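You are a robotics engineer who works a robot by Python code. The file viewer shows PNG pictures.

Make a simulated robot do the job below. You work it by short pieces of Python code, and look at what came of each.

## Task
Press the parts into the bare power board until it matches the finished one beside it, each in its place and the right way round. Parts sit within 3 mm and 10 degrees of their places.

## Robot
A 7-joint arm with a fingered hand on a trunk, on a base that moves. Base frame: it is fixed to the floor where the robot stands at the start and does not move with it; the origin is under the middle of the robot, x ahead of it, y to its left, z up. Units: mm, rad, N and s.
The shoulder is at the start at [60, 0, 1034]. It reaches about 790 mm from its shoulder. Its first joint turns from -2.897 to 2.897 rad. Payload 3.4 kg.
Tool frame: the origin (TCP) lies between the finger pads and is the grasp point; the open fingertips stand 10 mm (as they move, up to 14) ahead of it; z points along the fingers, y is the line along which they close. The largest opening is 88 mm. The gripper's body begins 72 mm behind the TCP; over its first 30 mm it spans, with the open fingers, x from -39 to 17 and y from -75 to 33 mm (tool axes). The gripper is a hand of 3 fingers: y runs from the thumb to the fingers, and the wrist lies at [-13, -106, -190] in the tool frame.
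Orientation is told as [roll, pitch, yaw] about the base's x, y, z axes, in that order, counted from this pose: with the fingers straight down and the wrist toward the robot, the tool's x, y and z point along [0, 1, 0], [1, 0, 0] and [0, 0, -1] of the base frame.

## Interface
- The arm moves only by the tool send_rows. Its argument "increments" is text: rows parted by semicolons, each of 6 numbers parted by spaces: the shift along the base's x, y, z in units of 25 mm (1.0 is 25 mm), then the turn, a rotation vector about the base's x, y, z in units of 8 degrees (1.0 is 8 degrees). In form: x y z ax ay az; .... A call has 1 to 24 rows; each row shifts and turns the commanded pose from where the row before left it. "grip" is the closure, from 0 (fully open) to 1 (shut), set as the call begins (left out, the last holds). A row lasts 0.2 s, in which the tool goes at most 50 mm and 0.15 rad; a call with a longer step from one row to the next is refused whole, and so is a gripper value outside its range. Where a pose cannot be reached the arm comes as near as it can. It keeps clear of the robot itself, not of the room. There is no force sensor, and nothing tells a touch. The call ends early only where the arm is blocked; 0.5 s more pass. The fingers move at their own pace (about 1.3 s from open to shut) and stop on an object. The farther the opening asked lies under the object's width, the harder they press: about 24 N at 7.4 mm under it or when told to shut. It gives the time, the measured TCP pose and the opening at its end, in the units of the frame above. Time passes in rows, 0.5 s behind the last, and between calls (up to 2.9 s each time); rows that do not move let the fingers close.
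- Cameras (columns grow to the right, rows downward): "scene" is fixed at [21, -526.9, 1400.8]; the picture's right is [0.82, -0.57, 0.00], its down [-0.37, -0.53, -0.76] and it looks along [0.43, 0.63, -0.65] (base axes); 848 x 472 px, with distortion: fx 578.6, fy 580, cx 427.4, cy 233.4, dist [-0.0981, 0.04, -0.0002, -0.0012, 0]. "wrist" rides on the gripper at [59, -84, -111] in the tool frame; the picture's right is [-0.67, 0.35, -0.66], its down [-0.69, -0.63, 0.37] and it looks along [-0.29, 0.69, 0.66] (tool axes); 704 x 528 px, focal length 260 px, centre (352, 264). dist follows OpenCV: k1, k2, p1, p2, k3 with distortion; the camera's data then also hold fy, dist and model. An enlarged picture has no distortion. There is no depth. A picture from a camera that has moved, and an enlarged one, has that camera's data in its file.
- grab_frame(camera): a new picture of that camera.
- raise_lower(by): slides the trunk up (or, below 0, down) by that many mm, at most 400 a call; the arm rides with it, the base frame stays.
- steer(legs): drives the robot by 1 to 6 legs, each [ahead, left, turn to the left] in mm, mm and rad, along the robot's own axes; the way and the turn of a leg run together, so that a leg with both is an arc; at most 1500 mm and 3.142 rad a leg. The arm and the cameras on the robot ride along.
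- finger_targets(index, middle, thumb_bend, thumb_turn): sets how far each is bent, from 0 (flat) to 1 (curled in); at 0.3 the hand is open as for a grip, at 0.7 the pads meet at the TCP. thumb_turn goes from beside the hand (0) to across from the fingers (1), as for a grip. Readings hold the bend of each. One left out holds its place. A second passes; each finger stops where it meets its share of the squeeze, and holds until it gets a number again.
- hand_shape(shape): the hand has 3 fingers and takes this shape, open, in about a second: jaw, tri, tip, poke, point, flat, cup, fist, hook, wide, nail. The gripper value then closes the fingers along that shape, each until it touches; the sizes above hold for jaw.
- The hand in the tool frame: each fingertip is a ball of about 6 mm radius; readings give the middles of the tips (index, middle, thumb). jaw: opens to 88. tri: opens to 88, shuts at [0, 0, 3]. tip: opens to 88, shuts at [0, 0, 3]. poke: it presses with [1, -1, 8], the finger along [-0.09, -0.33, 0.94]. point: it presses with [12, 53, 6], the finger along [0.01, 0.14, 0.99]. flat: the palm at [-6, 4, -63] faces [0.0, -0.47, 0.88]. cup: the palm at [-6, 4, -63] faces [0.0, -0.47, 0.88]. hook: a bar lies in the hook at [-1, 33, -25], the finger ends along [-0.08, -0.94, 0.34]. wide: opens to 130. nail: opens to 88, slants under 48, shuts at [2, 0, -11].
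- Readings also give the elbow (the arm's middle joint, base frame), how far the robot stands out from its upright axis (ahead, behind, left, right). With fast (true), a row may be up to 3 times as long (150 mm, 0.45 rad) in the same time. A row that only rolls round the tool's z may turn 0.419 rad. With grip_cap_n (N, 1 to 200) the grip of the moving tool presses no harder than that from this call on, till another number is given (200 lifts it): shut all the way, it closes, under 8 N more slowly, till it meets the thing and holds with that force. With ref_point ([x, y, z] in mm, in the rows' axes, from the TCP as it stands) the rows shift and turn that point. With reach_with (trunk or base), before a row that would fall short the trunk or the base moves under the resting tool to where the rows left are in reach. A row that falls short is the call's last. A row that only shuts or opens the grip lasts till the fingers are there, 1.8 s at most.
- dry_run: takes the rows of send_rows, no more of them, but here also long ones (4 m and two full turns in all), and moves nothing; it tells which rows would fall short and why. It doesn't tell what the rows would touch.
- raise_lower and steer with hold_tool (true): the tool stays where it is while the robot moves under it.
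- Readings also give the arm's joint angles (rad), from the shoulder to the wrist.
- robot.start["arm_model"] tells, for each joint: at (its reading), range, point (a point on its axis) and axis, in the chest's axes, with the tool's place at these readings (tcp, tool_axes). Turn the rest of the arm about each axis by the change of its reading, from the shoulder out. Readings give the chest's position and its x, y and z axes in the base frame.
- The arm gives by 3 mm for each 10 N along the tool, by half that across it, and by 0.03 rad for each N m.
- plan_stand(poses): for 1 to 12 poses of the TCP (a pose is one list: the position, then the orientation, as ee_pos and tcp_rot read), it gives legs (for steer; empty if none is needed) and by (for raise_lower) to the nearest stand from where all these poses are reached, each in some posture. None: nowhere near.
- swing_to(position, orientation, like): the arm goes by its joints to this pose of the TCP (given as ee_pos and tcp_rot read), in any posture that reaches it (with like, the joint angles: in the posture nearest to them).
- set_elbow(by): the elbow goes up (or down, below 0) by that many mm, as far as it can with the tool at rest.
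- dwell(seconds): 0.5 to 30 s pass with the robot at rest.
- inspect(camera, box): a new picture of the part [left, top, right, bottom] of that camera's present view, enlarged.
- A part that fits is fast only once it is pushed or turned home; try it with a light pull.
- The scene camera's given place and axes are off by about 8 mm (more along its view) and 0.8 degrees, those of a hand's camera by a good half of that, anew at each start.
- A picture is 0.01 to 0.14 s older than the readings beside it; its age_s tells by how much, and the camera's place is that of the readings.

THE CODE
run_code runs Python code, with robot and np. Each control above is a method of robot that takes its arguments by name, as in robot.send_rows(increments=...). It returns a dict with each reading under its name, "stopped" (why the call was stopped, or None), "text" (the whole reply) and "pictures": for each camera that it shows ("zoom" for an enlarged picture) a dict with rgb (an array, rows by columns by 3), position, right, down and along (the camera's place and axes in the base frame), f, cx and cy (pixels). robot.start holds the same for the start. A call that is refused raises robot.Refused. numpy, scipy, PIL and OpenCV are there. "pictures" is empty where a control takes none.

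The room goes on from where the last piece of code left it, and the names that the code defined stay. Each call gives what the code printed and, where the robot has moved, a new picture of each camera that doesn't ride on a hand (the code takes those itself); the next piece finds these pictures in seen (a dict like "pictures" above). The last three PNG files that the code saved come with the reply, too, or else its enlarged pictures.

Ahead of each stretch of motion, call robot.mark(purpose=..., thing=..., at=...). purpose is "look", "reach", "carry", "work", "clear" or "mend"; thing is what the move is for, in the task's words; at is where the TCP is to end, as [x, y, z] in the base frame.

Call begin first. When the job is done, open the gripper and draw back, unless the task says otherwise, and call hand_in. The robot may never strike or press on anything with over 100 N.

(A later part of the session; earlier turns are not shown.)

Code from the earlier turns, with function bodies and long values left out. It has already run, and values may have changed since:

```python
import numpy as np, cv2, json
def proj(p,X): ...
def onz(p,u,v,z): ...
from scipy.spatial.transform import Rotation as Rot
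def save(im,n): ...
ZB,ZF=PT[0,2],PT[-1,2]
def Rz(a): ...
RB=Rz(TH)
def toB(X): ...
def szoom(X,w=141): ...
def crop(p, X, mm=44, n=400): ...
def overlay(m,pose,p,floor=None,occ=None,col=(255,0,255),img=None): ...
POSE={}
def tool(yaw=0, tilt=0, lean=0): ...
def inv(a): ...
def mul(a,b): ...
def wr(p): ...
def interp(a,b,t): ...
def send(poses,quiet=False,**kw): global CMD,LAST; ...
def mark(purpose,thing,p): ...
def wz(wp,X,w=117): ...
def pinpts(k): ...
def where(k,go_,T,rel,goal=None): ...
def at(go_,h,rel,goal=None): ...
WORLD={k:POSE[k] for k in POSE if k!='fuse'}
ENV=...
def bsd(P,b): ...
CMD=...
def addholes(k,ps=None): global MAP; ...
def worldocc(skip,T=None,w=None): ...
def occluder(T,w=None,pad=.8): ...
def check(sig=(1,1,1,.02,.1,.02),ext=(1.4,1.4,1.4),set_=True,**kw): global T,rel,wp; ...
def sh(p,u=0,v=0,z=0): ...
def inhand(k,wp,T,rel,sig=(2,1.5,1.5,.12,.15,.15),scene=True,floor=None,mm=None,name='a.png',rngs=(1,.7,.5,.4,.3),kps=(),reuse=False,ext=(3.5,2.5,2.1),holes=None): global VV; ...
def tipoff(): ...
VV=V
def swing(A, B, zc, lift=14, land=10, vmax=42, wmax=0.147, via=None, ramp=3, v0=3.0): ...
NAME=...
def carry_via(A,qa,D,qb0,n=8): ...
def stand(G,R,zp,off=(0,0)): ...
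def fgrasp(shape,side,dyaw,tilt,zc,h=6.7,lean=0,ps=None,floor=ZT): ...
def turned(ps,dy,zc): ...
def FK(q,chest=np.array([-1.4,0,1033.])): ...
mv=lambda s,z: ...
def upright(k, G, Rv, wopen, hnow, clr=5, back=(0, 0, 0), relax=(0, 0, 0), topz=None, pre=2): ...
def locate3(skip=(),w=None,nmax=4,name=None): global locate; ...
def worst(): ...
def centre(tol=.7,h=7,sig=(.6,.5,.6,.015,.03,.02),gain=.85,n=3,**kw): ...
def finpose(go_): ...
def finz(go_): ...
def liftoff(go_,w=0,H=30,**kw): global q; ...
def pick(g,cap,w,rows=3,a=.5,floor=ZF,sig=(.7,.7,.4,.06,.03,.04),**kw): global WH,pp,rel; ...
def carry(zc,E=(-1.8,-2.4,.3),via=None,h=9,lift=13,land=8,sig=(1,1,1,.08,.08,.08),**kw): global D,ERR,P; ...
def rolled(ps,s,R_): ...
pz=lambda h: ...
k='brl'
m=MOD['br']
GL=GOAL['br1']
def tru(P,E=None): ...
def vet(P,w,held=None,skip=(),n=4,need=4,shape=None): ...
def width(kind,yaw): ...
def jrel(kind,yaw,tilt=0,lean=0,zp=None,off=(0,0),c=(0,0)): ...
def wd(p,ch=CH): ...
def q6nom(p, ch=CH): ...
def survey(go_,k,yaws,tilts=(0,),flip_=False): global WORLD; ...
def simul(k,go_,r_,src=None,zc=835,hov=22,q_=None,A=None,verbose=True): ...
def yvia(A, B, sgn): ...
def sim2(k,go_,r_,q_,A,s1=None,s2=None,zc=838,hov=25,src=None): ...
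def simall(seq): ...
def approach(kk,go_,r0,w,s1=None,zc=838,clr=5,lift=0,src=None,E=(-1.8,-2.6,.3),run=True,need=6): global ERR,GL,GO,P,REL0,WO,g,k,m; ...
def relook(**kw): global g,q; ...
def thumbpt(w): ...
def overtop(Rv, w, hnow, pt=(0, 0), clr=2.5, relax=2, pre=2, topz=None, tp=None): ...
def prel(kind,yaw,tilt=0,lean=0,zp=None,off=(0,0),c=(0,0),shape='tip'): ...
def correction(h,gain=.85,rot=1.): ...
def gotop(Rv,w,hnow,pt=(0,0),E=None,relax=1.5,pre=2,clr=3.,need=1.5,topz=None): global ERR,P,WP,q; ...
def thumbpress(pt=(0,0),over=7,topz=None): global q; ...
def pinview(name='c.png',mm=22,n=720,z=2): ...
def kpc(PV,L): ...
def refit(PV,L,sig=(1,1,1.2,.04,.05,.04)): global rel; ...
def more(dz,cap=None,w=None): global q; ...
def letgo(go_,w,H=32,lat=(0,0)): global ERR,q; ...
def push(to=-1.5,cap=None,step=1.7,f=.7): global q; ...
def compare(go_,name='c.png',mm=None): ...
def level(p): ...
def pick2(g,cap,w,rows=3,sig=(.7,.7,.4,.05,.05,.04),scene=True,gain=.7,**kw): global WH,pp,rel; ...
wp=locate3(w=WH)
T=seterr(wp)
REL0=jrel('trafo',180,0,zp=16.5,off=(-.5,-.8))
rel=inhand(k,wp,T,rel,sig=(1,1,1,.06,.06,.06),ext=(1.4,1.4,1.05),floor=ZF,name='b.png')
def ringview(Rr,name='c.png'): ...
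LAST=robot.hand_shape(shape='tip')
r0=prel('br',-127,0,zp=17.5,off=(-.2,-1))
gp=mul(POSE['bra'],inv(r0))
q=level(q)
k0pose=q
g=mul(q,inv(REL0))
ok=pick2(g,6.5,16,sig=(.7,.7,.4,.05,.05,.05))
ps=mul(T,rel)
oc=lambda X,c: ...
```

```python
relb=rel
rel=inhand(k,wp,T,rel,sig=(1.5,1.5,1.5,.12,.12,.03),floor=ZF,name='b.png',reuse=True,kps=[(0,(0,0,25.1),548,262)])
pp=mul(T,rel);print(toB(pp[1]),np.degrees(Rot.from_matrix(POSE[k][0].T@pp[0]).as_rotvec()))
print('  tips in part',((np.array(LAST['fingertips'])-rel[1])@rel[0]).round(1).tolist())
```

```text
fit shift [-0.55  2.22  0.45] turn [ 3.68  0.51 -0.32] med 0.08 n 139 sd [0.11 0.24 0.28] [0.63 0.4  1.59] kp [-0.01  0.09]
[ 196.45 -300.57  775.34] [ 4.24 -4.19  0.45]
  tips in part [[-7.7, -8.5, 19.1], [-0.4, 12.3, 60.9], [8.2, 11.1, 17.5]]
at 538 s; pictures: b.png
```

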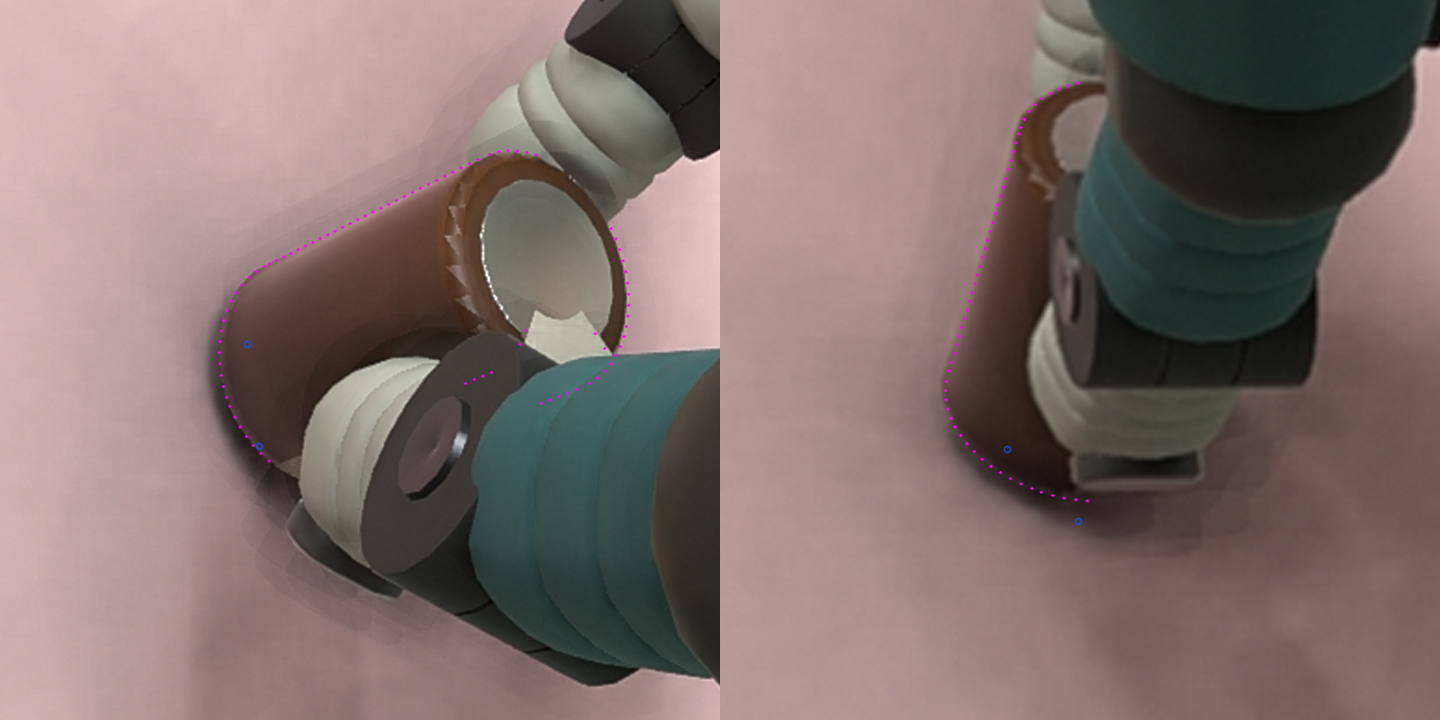

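```python
ERR=(np.eye(3),RB@np.array([-1.6,-4.6,1]));D=at(None,10,rel,GL);via=yvia(CMD,D,-1)
ok=carry(842,E=(-1.6,-4.6,1),via=via,h=10,land=16,sig=(1.5,1.5,1.5,.1,.1,.03))
if ok: addholes(k,k0pose)
```

```text
clear [('foam', (-6.4, 'p', 0)), ('board', (3.4, 'p', 31)), ('hsb', (13.9, 'f', 31)), ('brl', (17.4, 'f', 31))]
   end [-1.28  1.2  -1.17  1.87  0.61  1.45  2.13] margins [1.48 0.86 1.29 0.21 0.82 0.53 0.87] err 0.0 maxstep 0.4
  rows 32 max step 15.2 0.142 ok
t 545.9 stop None at [-20.26 -42.39 804.6 ] off [-0.09  5.15  1.46] [-0.06 -0.17  0.52] w 11.3 
  tips [[1.0, 12.1, 3.4], [-7.3, -1.6, -49.1], [-0.9, -10.7, 2.8]] q [-1.253, 1.147, -1.119, 1.857, 0.553, 1.429, 2.185] chest [-0.3, 1.8, 1033.8]
locate: holes 9 ['ntc', 'relay', 'bcon', 'hsb'] med 0.09 px 0.12 sd 0.12
true [-20.05 -39.95 803.57] cmd-true [-0.12 -7.6  -0.44] [ 0.18  0.27 -0.32] meas-true [-0.2  -2.44  1.03]
  coarse [ 0.35 -0.7  -1.4 ] score 0.64
  fit shift [ 0.52 -0.76 -1.26] turn [ 0.18 -0.8  -0.14] med 0.04 n 157 sd [0.09 0.1  0.08] [0.69 0.38 1.59] kp []
  pinch point in the part [ 0.6   1.57 17.75]
  part from goal: shift [-0.58  3.51 12.61] turn [0.45 0.27 0.38] pin tips off [[-0.64, 3.56, 12.64], [-0.59, 3.56, 12.58]]
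[-0.61  3.56 12.61]
holes added bra [[195.29, -297.4], [195.29, -305.07]]
at 546 s; pictures: scene, a.png
```

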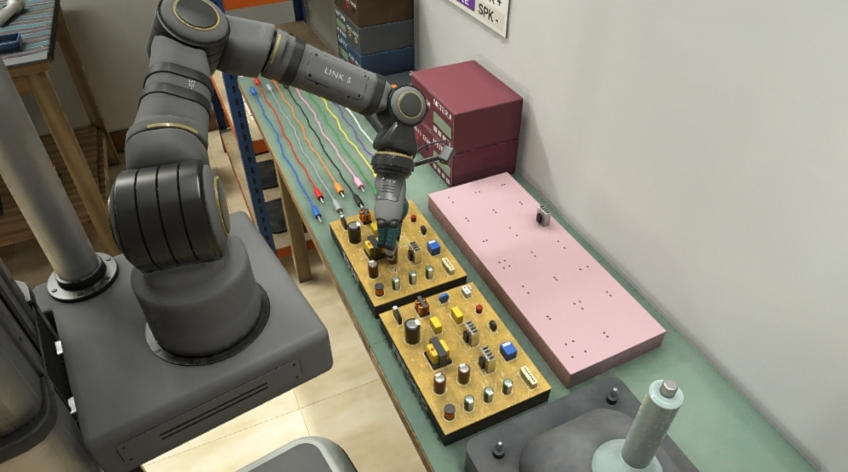

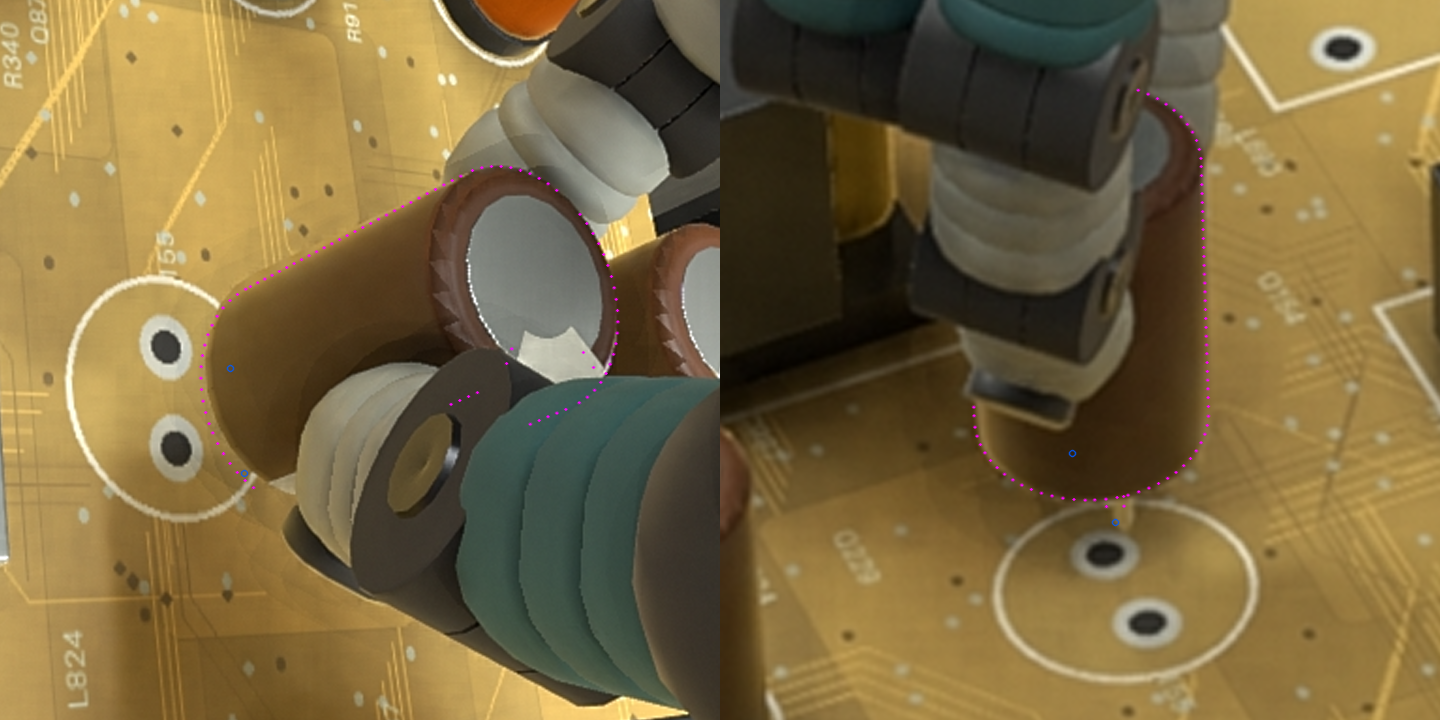

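```python
B=correction(8,.9);nn=3;send([interp(CMD,B,(j+1)/nn) for j in range(nn)],quiet=True)
check(sig=(.6,.5,.6,.015,.03,.02),ext=None,name='b.png');print(tipoff(),worst());PV=pinview()
```

```text
locate: holes 0 ['relay', 'bcon', 'hsb', 'big', 'gl', 'fin_wcon'] med 0.09 px None sd 0.23
true [-18.32 -43.63 799.08] cmd-true [-1.3  -7.12 -0.55] [ 0.19  0.18 -0.31] meas-true [-0.12 -2.02  0.02]
  fit shift [-0.06  0.08  0.1 ] turn [-0.26 -0.29 -0.01] med 0.05 n 157 sd [0.06 0.08 0.08] [0.54 0.38 1.11] kp []
  pinch point in the part [ 0.7   1.61 17.84]
  part from goal: shift [ 0.9  -0.22  8.03] turn [0.41 0.75 0.35] pin tips off [[0.79, -0.18, 8.06], [0.84, -0.18, 8.0]]
[ 0.82 -0.18  8.03] 0.858168896601646
at 547 s; pictures: scene, b.png, c.png
```

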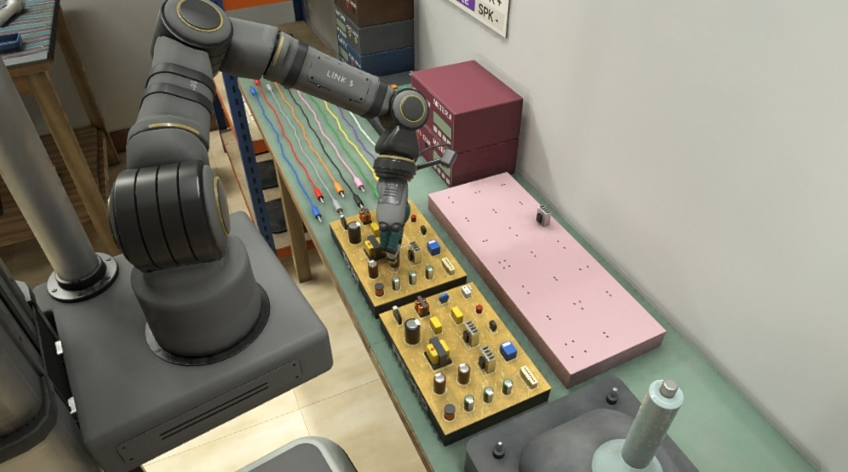

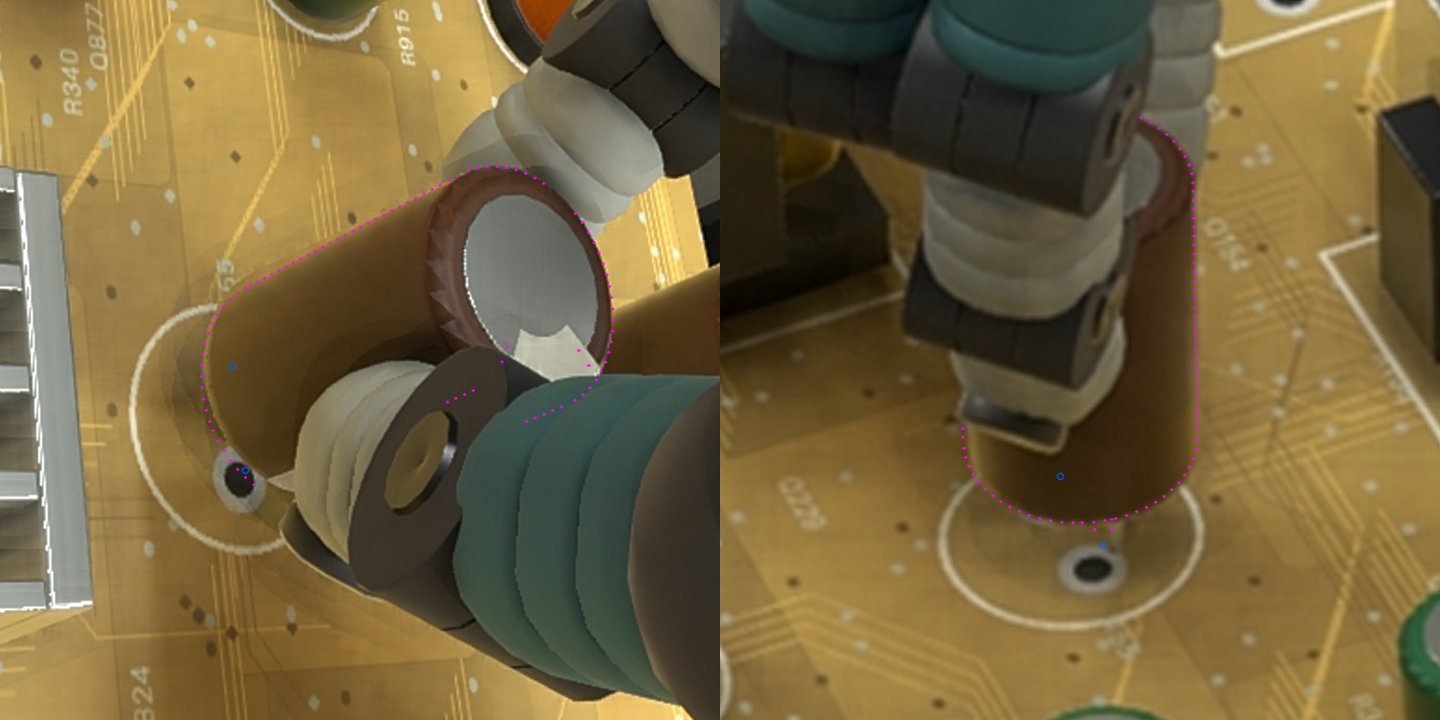

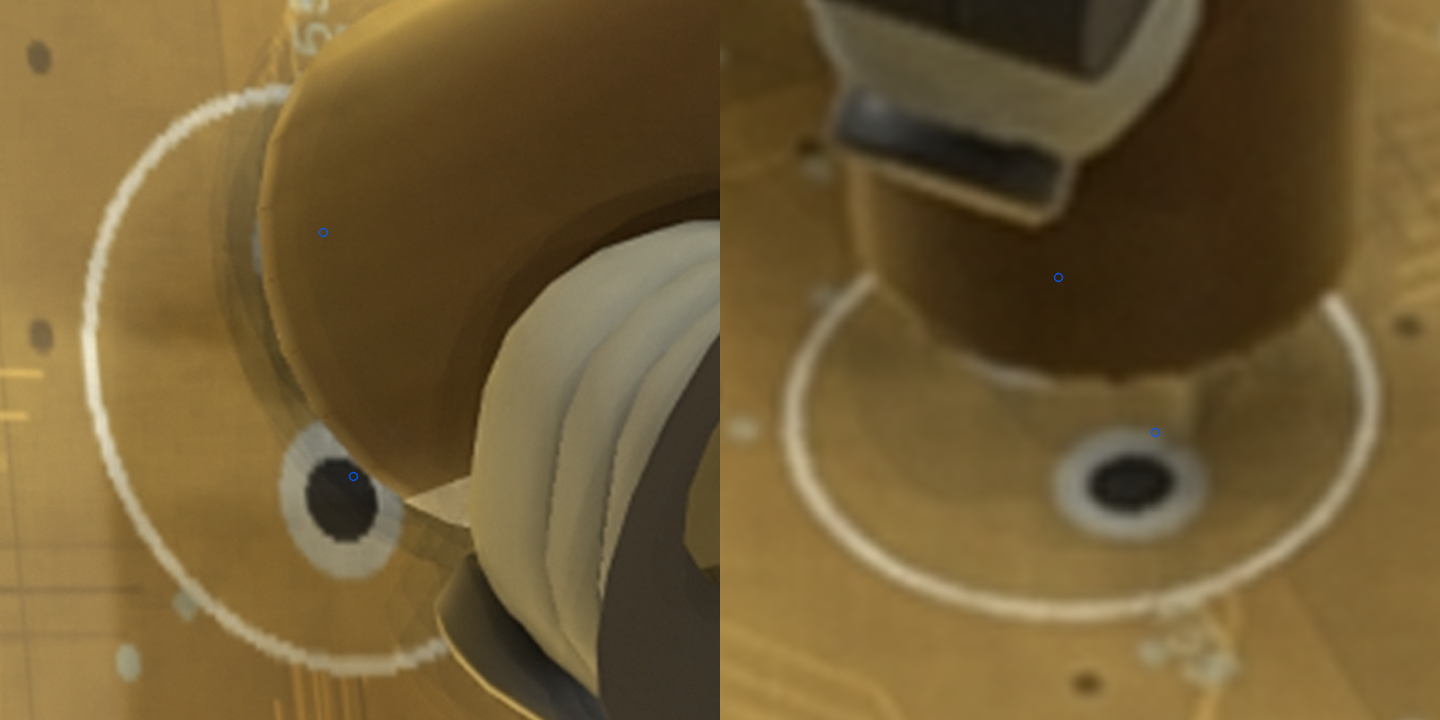

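```python
pp=mul(T,rel);X=pp[1]+pp[0][:,2]*25
c=crop(wz(wp,X,70),X,18,900);save(c['rgb'],'a.png');CT=c
print(pinpts(k),GL[0],RB)
```

```text
[[ 0.    3.75 -6.  ]
 [ 0.   -3.75 -6.  ]] [[ 0.99  0.15  0.  ]
 [-0.15  0.99 -0.  ]
 [-0.    0.    1.  ]] [[ 0.99  0.15  0.  ]
 [-0.15  0.99 -0.  ]
 [-0.    0.    1.  ]]
at 547 s; pictures: a.png
```

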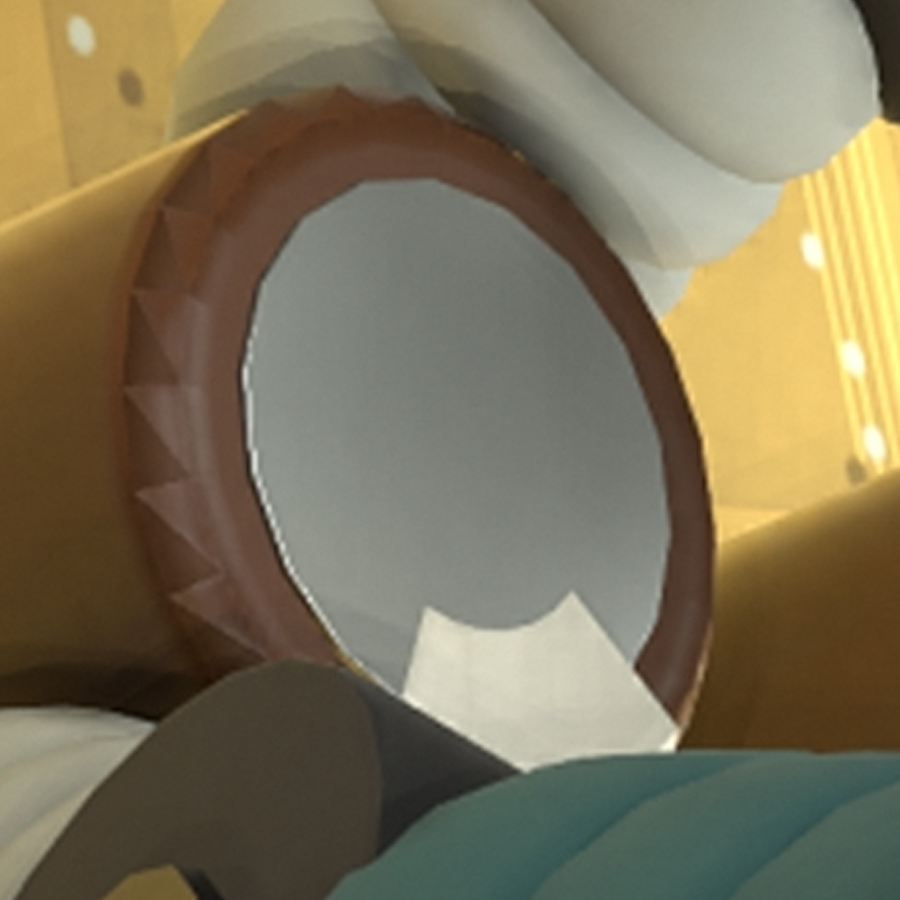

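```python
z=X[2]+.25
A_=(onz(CT,426,606,z)-X)@RB;B_=(onz(CT,573,591,z)-X)@RB
print(A_,B_,'chord dir',np.degrees(np.arctan2(*(A_-B_)[[1,0]])),'mid az',np.degrees(np.arctan2(*(A_+B_)[[1,0]])))
C1=(onz(CT,405,695,z)-X)@RB;C2=(onz(CT,678,732,z)-X)@RB
print(np.degrees(np.arctan2(*(C1-A_)[[1,0]])),np.degrees(np.arctan2(*(C2-B_)[[1,0]])))
print((onz(CT,455,445,z)-X)@RB)
```

```text
[1.7  3.36 0.25] [-2.55  2.84  0.25] chord dir 7.008369244252287 mid az 97.83159290723785
61.23035397197669 129.71411934043567
[ 0.1  -0.02  0.25]
at 547 s; pictures: none, as the robot has not moved
```

```python
rel=mul(rel,(Rz(np.radians(6.7)),np.zeros(3)));where(k,None,T,rel,GL)
B=correction(7,.85);nn=2;mark('carry',NAME[k],B);send([interp(CMD,B,(j+1)/nn) for j in range(nn)],quiet=True)
check(sig=(.6,.5,.6,.015,.03,.005),ext=None,name='b.png');print(tipoff(),worst());PV=pinview()
```

```text
part from goal: shift [ 0.9  -0.22  8.03] turn [0.45 0.73 7.05] pin tips off [[0.36, -0.21, 8.06], [1.28, -0.15, 8.0]]
locate: holes 0 ['relay', 'bcon', 'hsb', 'gl', 'big', 'trafo'] med 0.09 px None sd 0.26
true [-19.12 -44.92 797.4 ] cmd-true [-0.94 -5.77  0.09] [ 0.23 -0.28 -0.26] meas-true [ 0.38 -1.39  0.5 ]
  fit shift [ 0.14 -0.19 -0.23] turn [-0.3  -0.43 -0.  ] med 0.04 n 162 sd [0.06 0.07 0.08] [0.5  0.36 0.28] kp []
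  pinch point in the part [ 0.64  1.46 17.62]
  part from goal: shift [-0.24 -1.35  6.58] turn [ 0.55  1.65 -0.1 ] pin tips off [[-0.4, -1.3, 6.61], [-0.42, -1.3, 6.54]]
[-0.41 -1.3   6.58] 1.3606919906531916
at 548 s; pictures: scene, b.png, c.png
```

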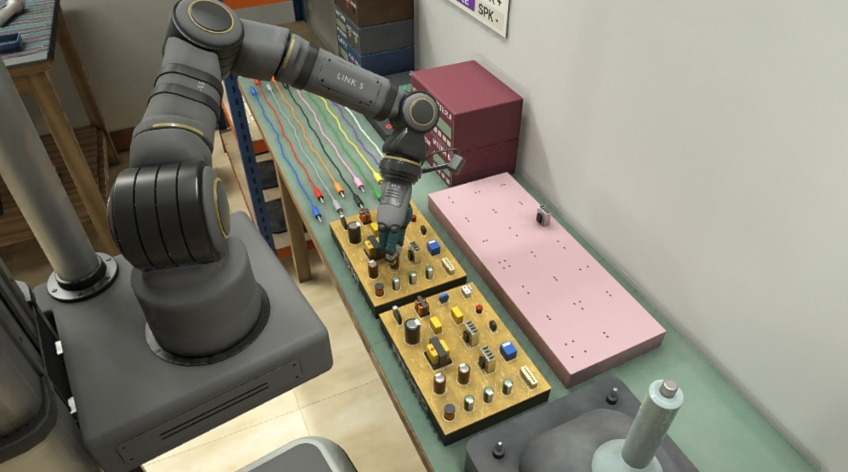

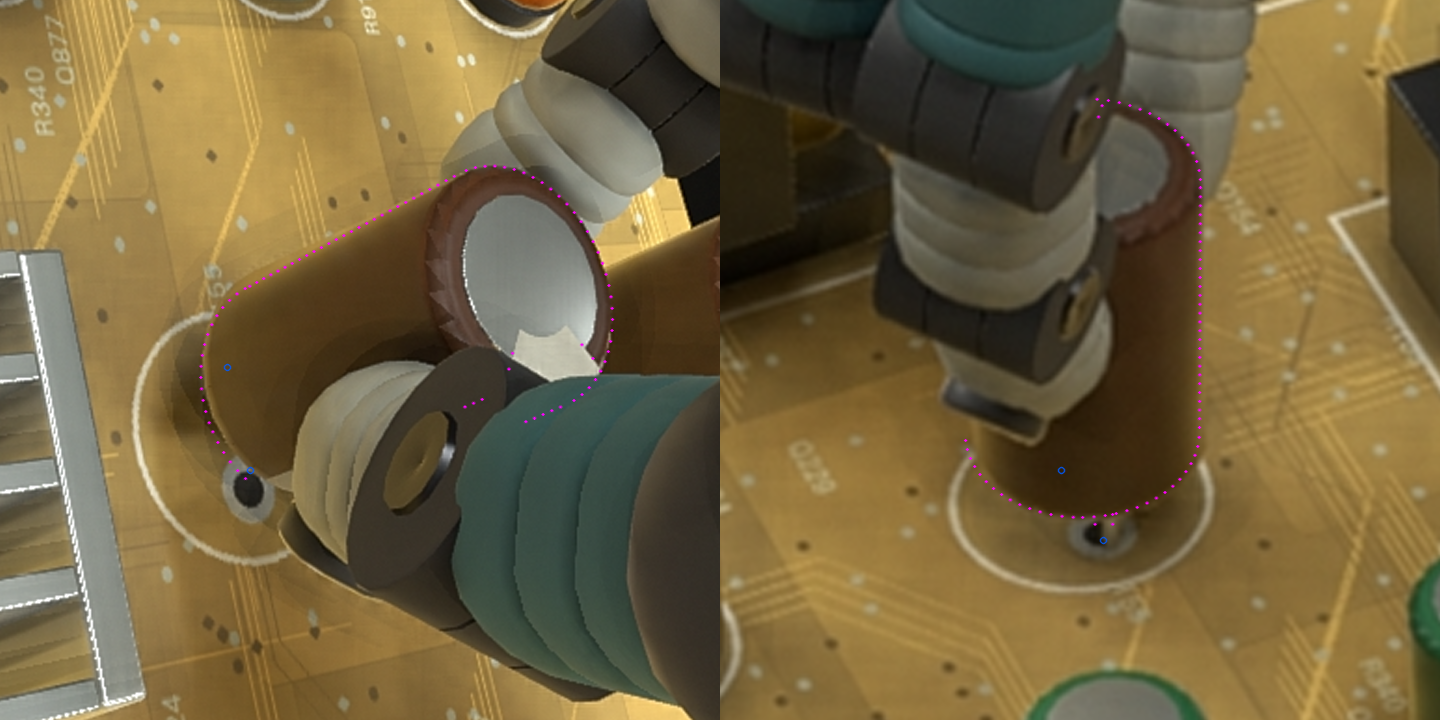

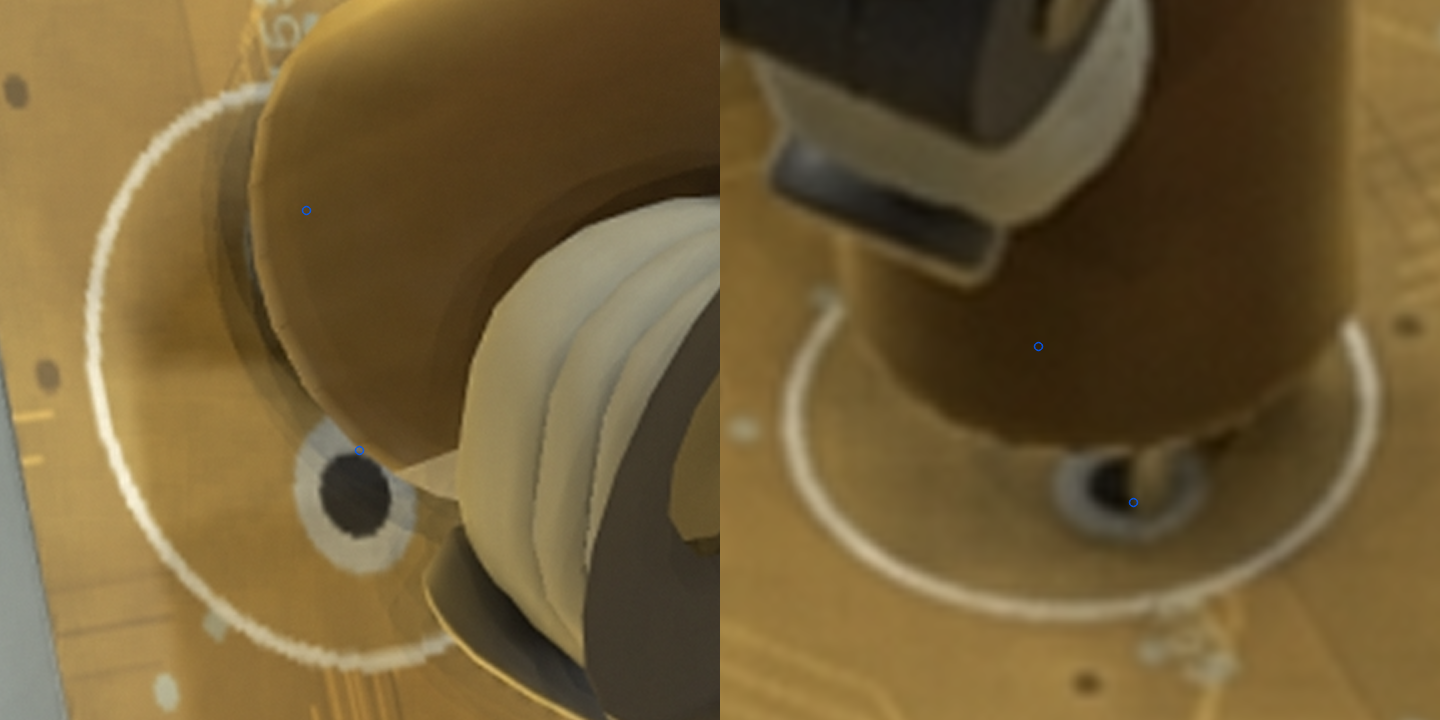

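```python
B=sh(CMD,0.15,1.15,.1);send([B],quiet=True)
check(sig=(.6,.5,.6,.015,.03,.005),ext=None,name='b.png');print(tipoff(),worst());PV=pinview()
```

```text
locate: holes 0 ['relay', 'bcon', 'hsb', 'gl', 'big', 'trafo'] med 0.09 px None sd 0.25
true [-19.6  -42.98 797.62] cmd-true [-0.32 -6.56 -0.03] [ 0.25 -0.37 -0.12] meas-true [-0.26 -1.98 -0.22]
  fit shift [0.04 0.15 0.15] turn [-0.4   2.74  0.01] med 0.05 n 164 sd [0.06 0.07 0.08] [0.5  0.38 0.28] kp []
  pinch point in the part [ 0.73  1.6  17.76]
  part from goal: shift [-0.31 -0.24  6.71] turn [-1.65  0.06  0.03] pin tips off [[-0.31, -0.41, 6.6], [-0.31, -0.41, 6.82]]
[-0.31 -0.41  6.71] 0.5197005512959914
at 548 s; pictures: scene, b.png, c.png
```

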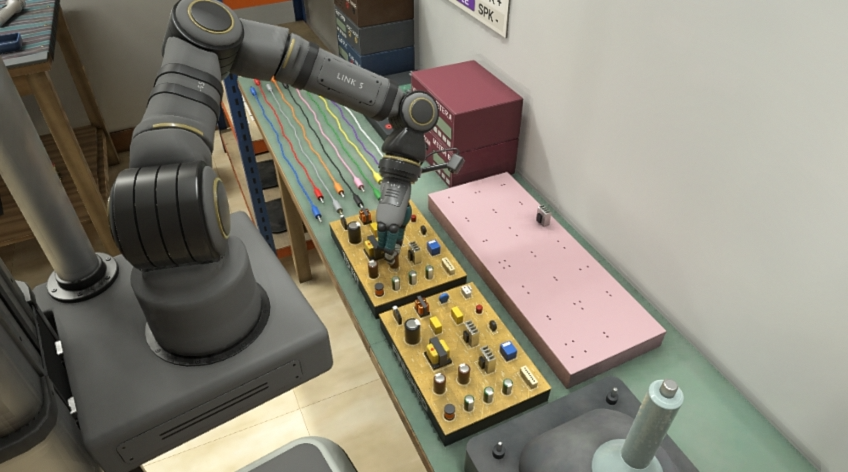

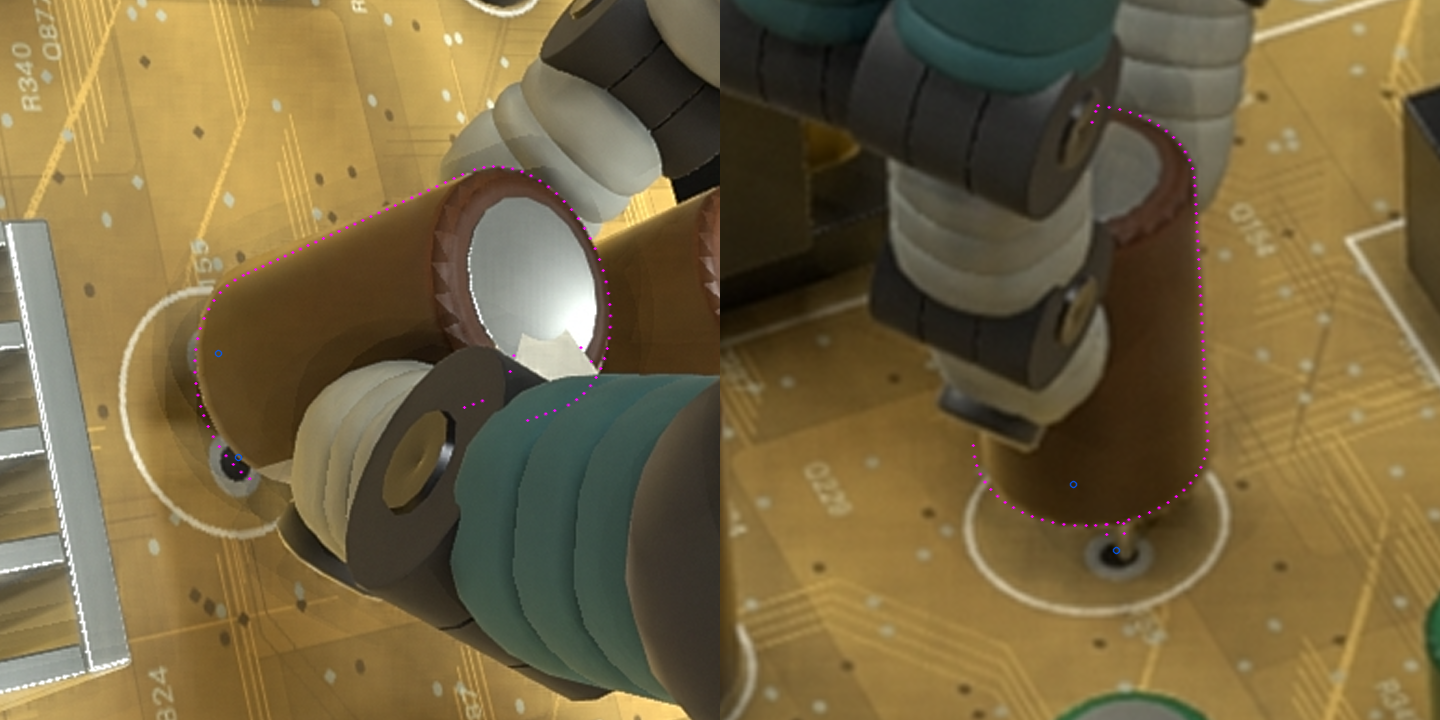

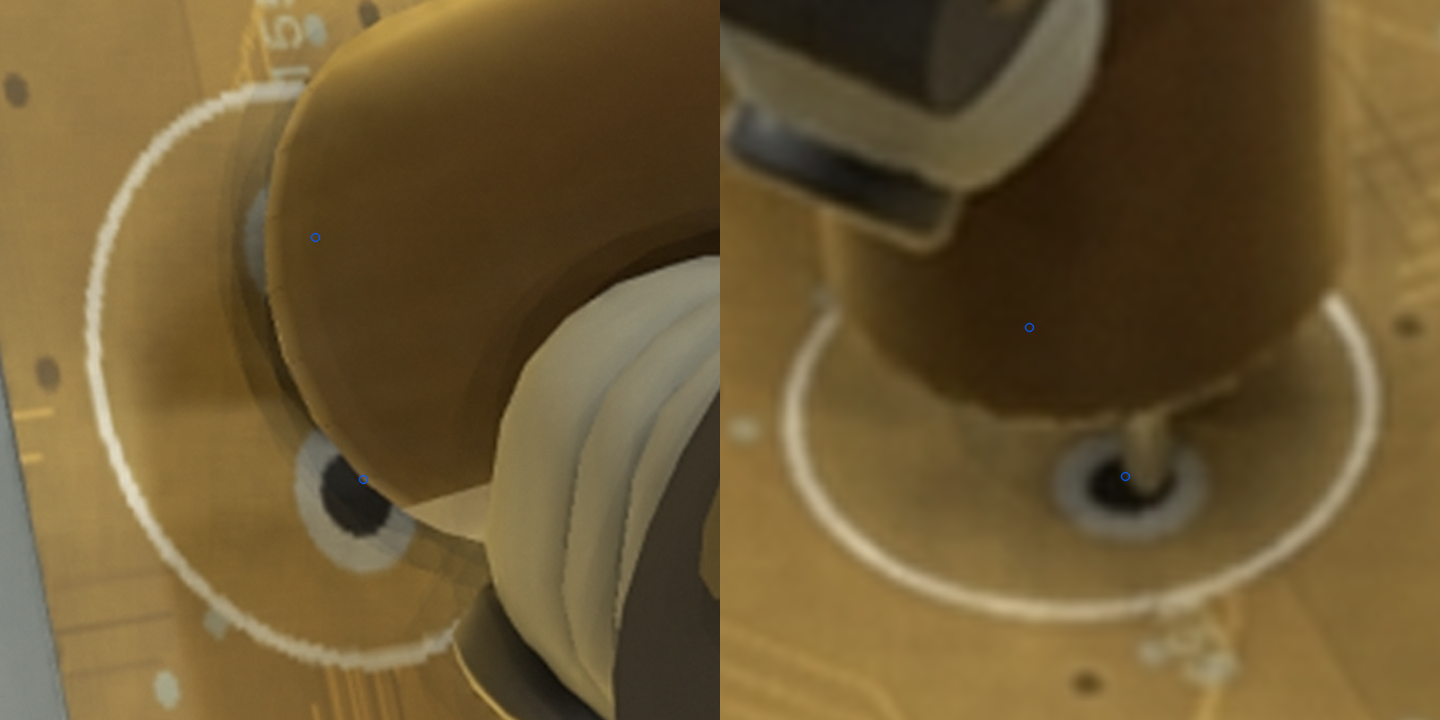

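```python
ims=[];a=np.linspace(0,2*np.pi,90);pp=mul(T,rel)
for c in PV:
    im=overlay(m,pp,c,ZB,None)
    for u,v in proj(c,np.vstack([pinpts(k)*[1,1,0],np.c_[9*np.cos(a),9*np.sin(a),0*a]])@GL[0].T+GL[1]): cv2.circle(im,(int(u),int(v)),2,(255,0,0),-1,cv2.LINE_AA)
    ims.append(im)
save(np.hstack(ims),'c.png')
X=pp[1]+pp[0][:,2]*25;CT=crop(wz(wp,X,70),X,18,900);save(CT['rgb'],'a.png')
```

```text
at 548 s; pictures: c.png, a.png
```

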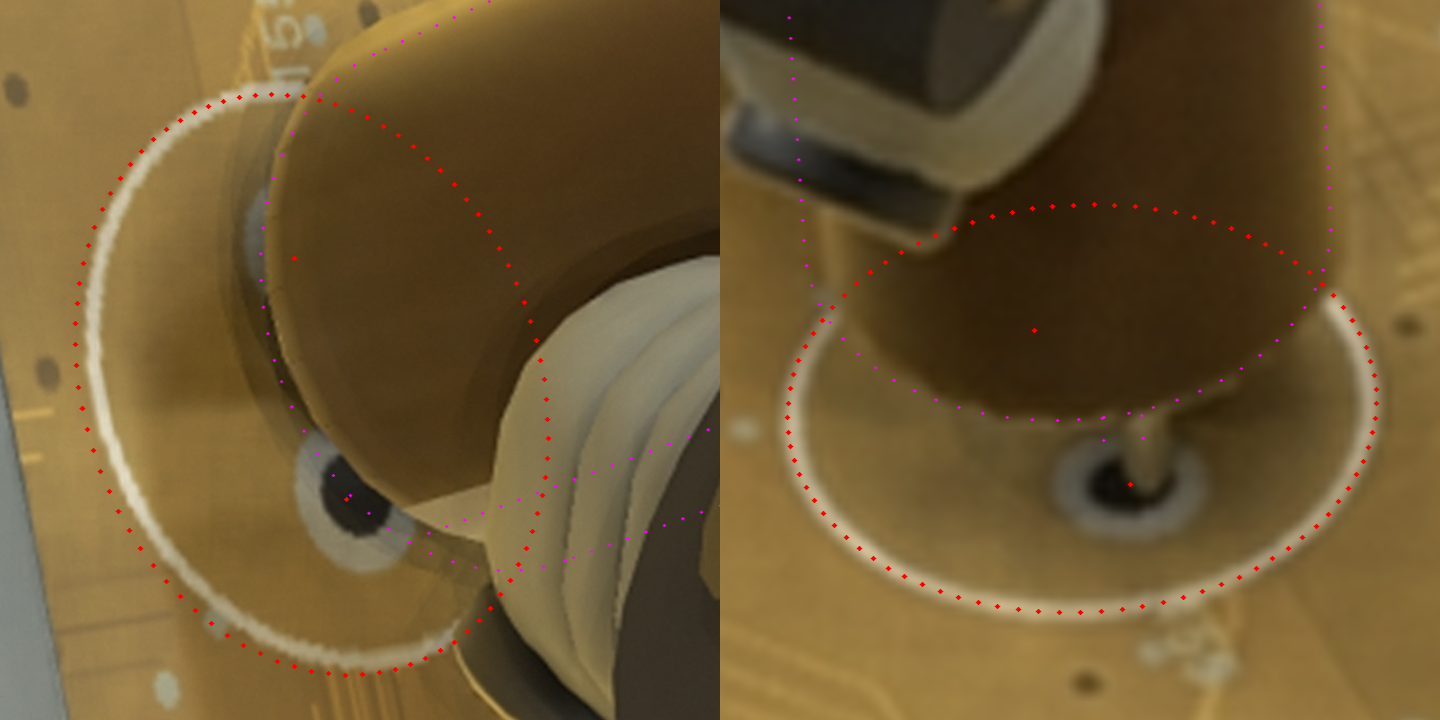

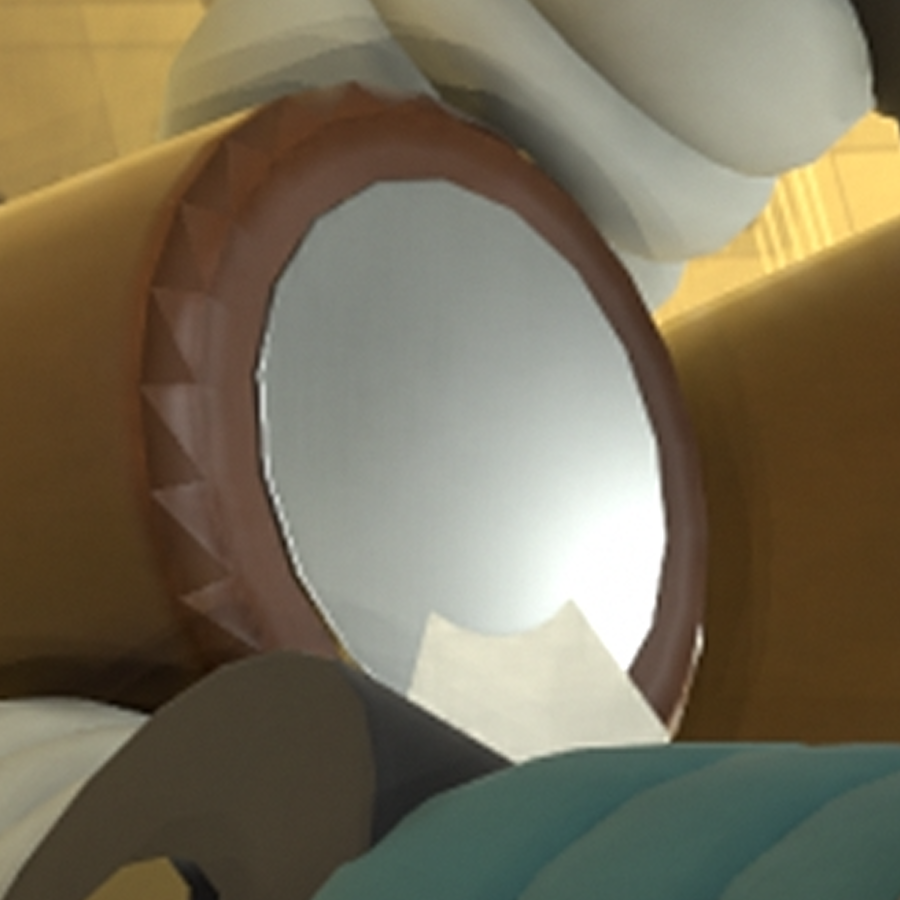

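```python
rel=mul(inv(T),sh(mul(T,rel),.5,0,0));print(tipoff())
push(-2.5,cap=7,f=.6)
```

```text
[ 0.19 -0.41  6.71]
t 549.9 stop None at [-19.81 -43.94 790.9 ] off [0.21 5.35 2.51] [-0.21  0.28  0.39] w 11.5 
  tips [[1.0, 12.1, 3.4], [-7.3, -1.6, -49.1], [0.0, -10.1, 2.9]] q [-1.173, 1.183, -1.084, 1.81, 0.607, 1.471, 2.25] chest [-0.5, 1.8, 1033.8]
locate: holes 0 ['relay', 'bcon', 'hsb', 'gl', 'big', 'trafo'] med 0.09 px None sd 0.24
true [-18.91 -42.34 790.2 ] cmd-true [-1.11 -6.94 -1.81]
  by the hand 0
  coarse [-0.01 -0.01 -1.05] score 0.57
  SEAT bra shift [ 0.01  0.15 -0.87] turn [-2.1   0.85 -0.06]
at 550 s; pictures: scene, a.png
```

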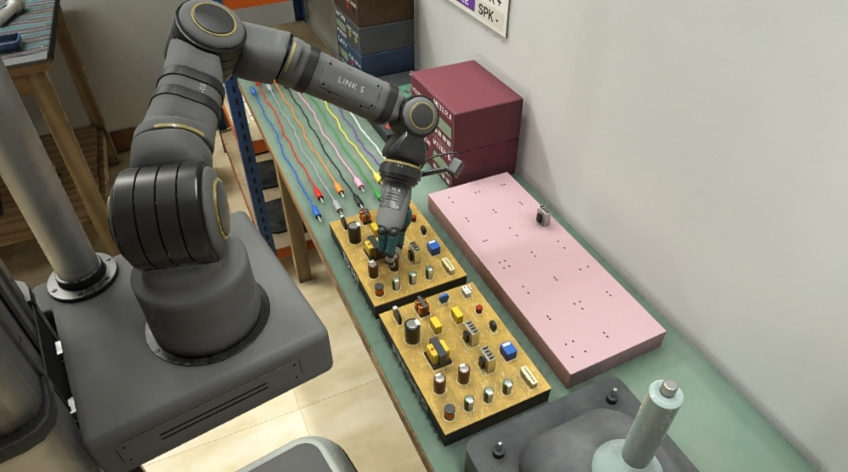

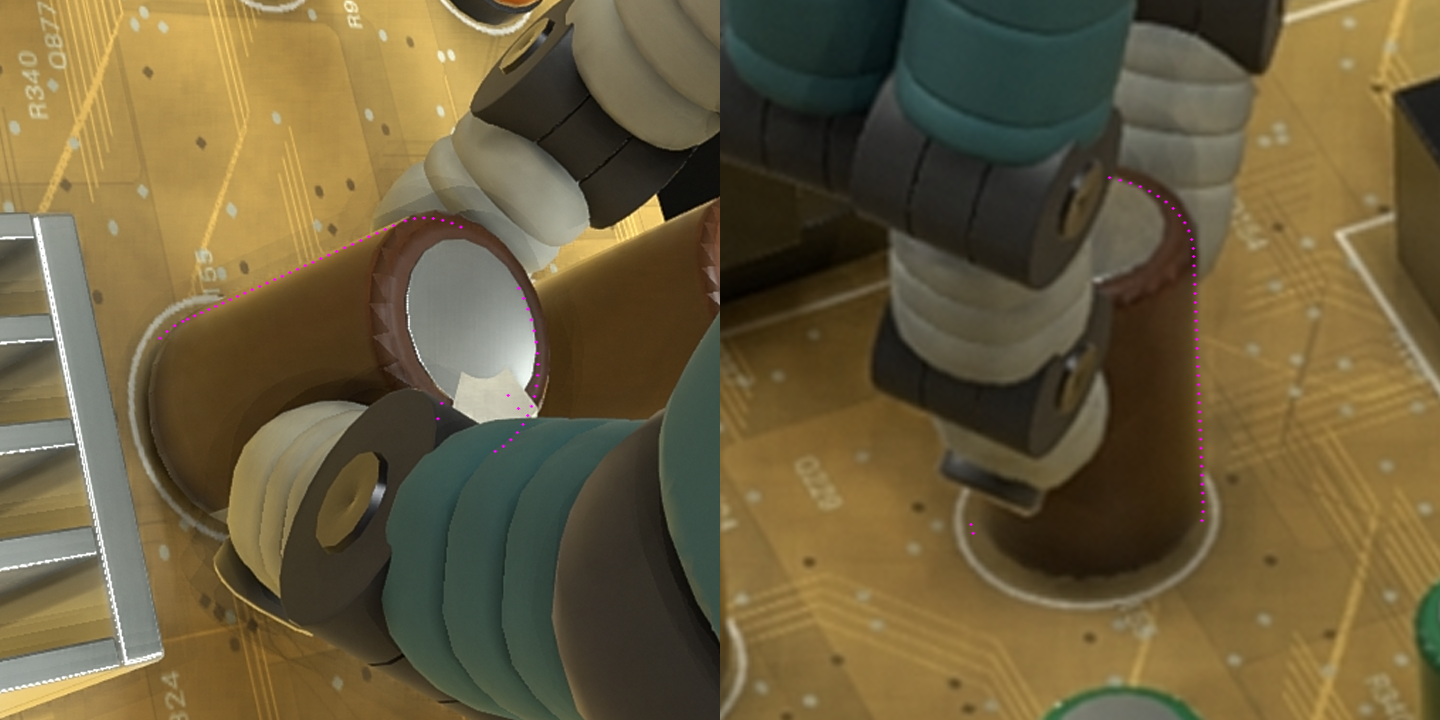

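```python
Rv=tool(-122,0);gotop(Rv,26,.5)
```

```text
clear [('bra', (2.6, 'f', 7)), ('hsb', (4.5, 'f', 0)), ('board', (6.4, 'f', 0)), ('gb', (9.9, 'f', 9))]
   end [-1.35  1.07 -1.2   2.07  0.58  1.25  2.03] margins [1.51 0.87 1.36 0.49 2.25 0.55 0.76] err 0.0 maxstep 0.05
  rows 10 max step 7.7 0.048 ok
t 553.2 stop None at [-31.04 -62.27 809.4 ] off [0.21 4.73 0.38] [0.03 0.05 0.34] w 26.2 
  tips [[0.1, 19.4, 2.2], [-6.9, -2.8, -40.0], [0.1, -20.8, 3.0]] q [-1.342, 1.037, -1.171, 2.059, 0.546, 1.241, 2.075] chest [-0.4, 1.8, 1033.8]
locate: holes 0 ['relay', 'bcon', 'hsb', 'trafo', 'gl', 'fin_wcon'] med 0.1 px None sd 0.32
true [-30.72 -59.59 808.77] cmd-true [-0.54 -7.41  0.25]
  coarse [-0.01  0.34 -0.35] score 0.6
  SEAT bra shift [-0.08 -0.25  0.57] turn [-2.78 -0.22 -0.78]
  thumb over goal [-0.82  2.01 35.64] top [-0.17  0.97 25.55]
at 553 s; pictures: scene, b.png
```

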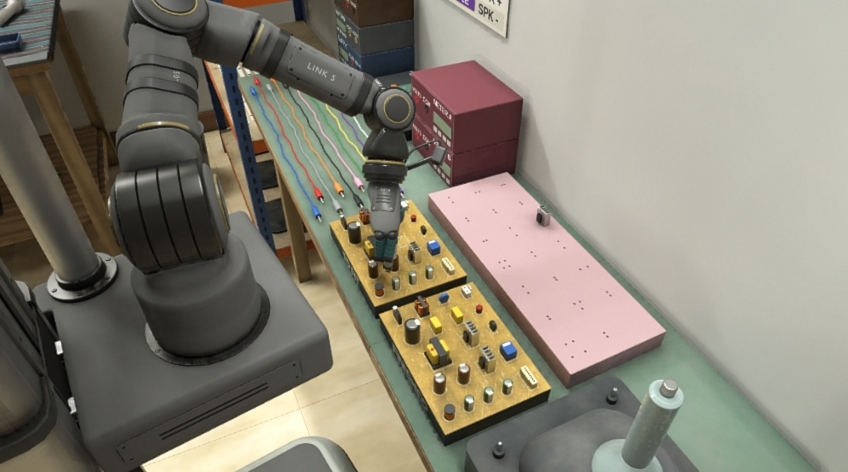

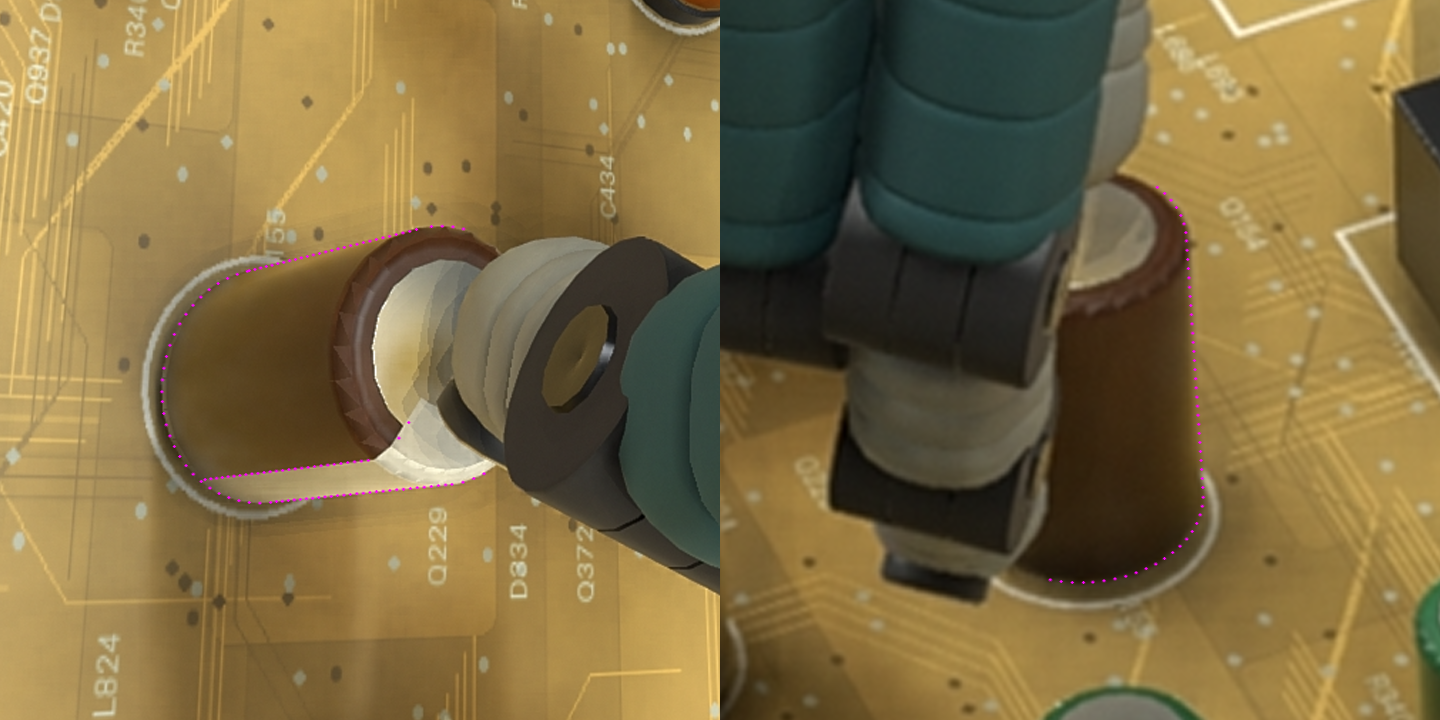

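```python
thumbpress(pt=(0,-1),over=7);ok=liftoff('br2',26);compare('br2')
```

```text
t 554.6 stop None at [-29.75 -64.7  803.9 ] off [0.68 5.3  6.22] [ 0.49 -0.51  0.28] w 27.6 
  tips [[0.1, 19.4, 2.2], [-6.9, -2.8, -40.0], [-0.4, -18.4, 1.9]] q [-1.326, 1.042, -1.161, 2.066, 0.559, 1.215, 2.066] chest [-0.8, 0.6, 1033.9]
locate: holes 0 ['relay', 'bcon', 'hsb', 'trafo', 'gl', 'fin_wcon'] med 0.11 px None sd 0.3
true [-29.77 -63.27 803.74] cmd-true [-0.67 -6.74 -6.06]
  thumb over goal [ 0.14 -1.65 30.82]
  coarse [ 0.34 -0.36 -0.7 ] score 0.71
  SEAT bra shift [-0.   -0.4   0.03] turn [ 0.67  0.94 -0.85]
locate: holes 0 ['relay', 'bcon', 'hsb', 'trafo', 'gl', 'fin_wcon'] med 0.11 px None sd 0.36
true [-28.54 -62.83 826.45] cmd-true [-1.9  -7.18  1.23]
  coarse [-0.01 -0.36 -0.35] score 0.76
  SEAT bra shift [ 0.18 -0.33 -0.44] turn [ 0.25 -0.95 -0.65]
  finished board reads -0.07 seated
at 556 s; pictures: scene, b.png, c.png
```

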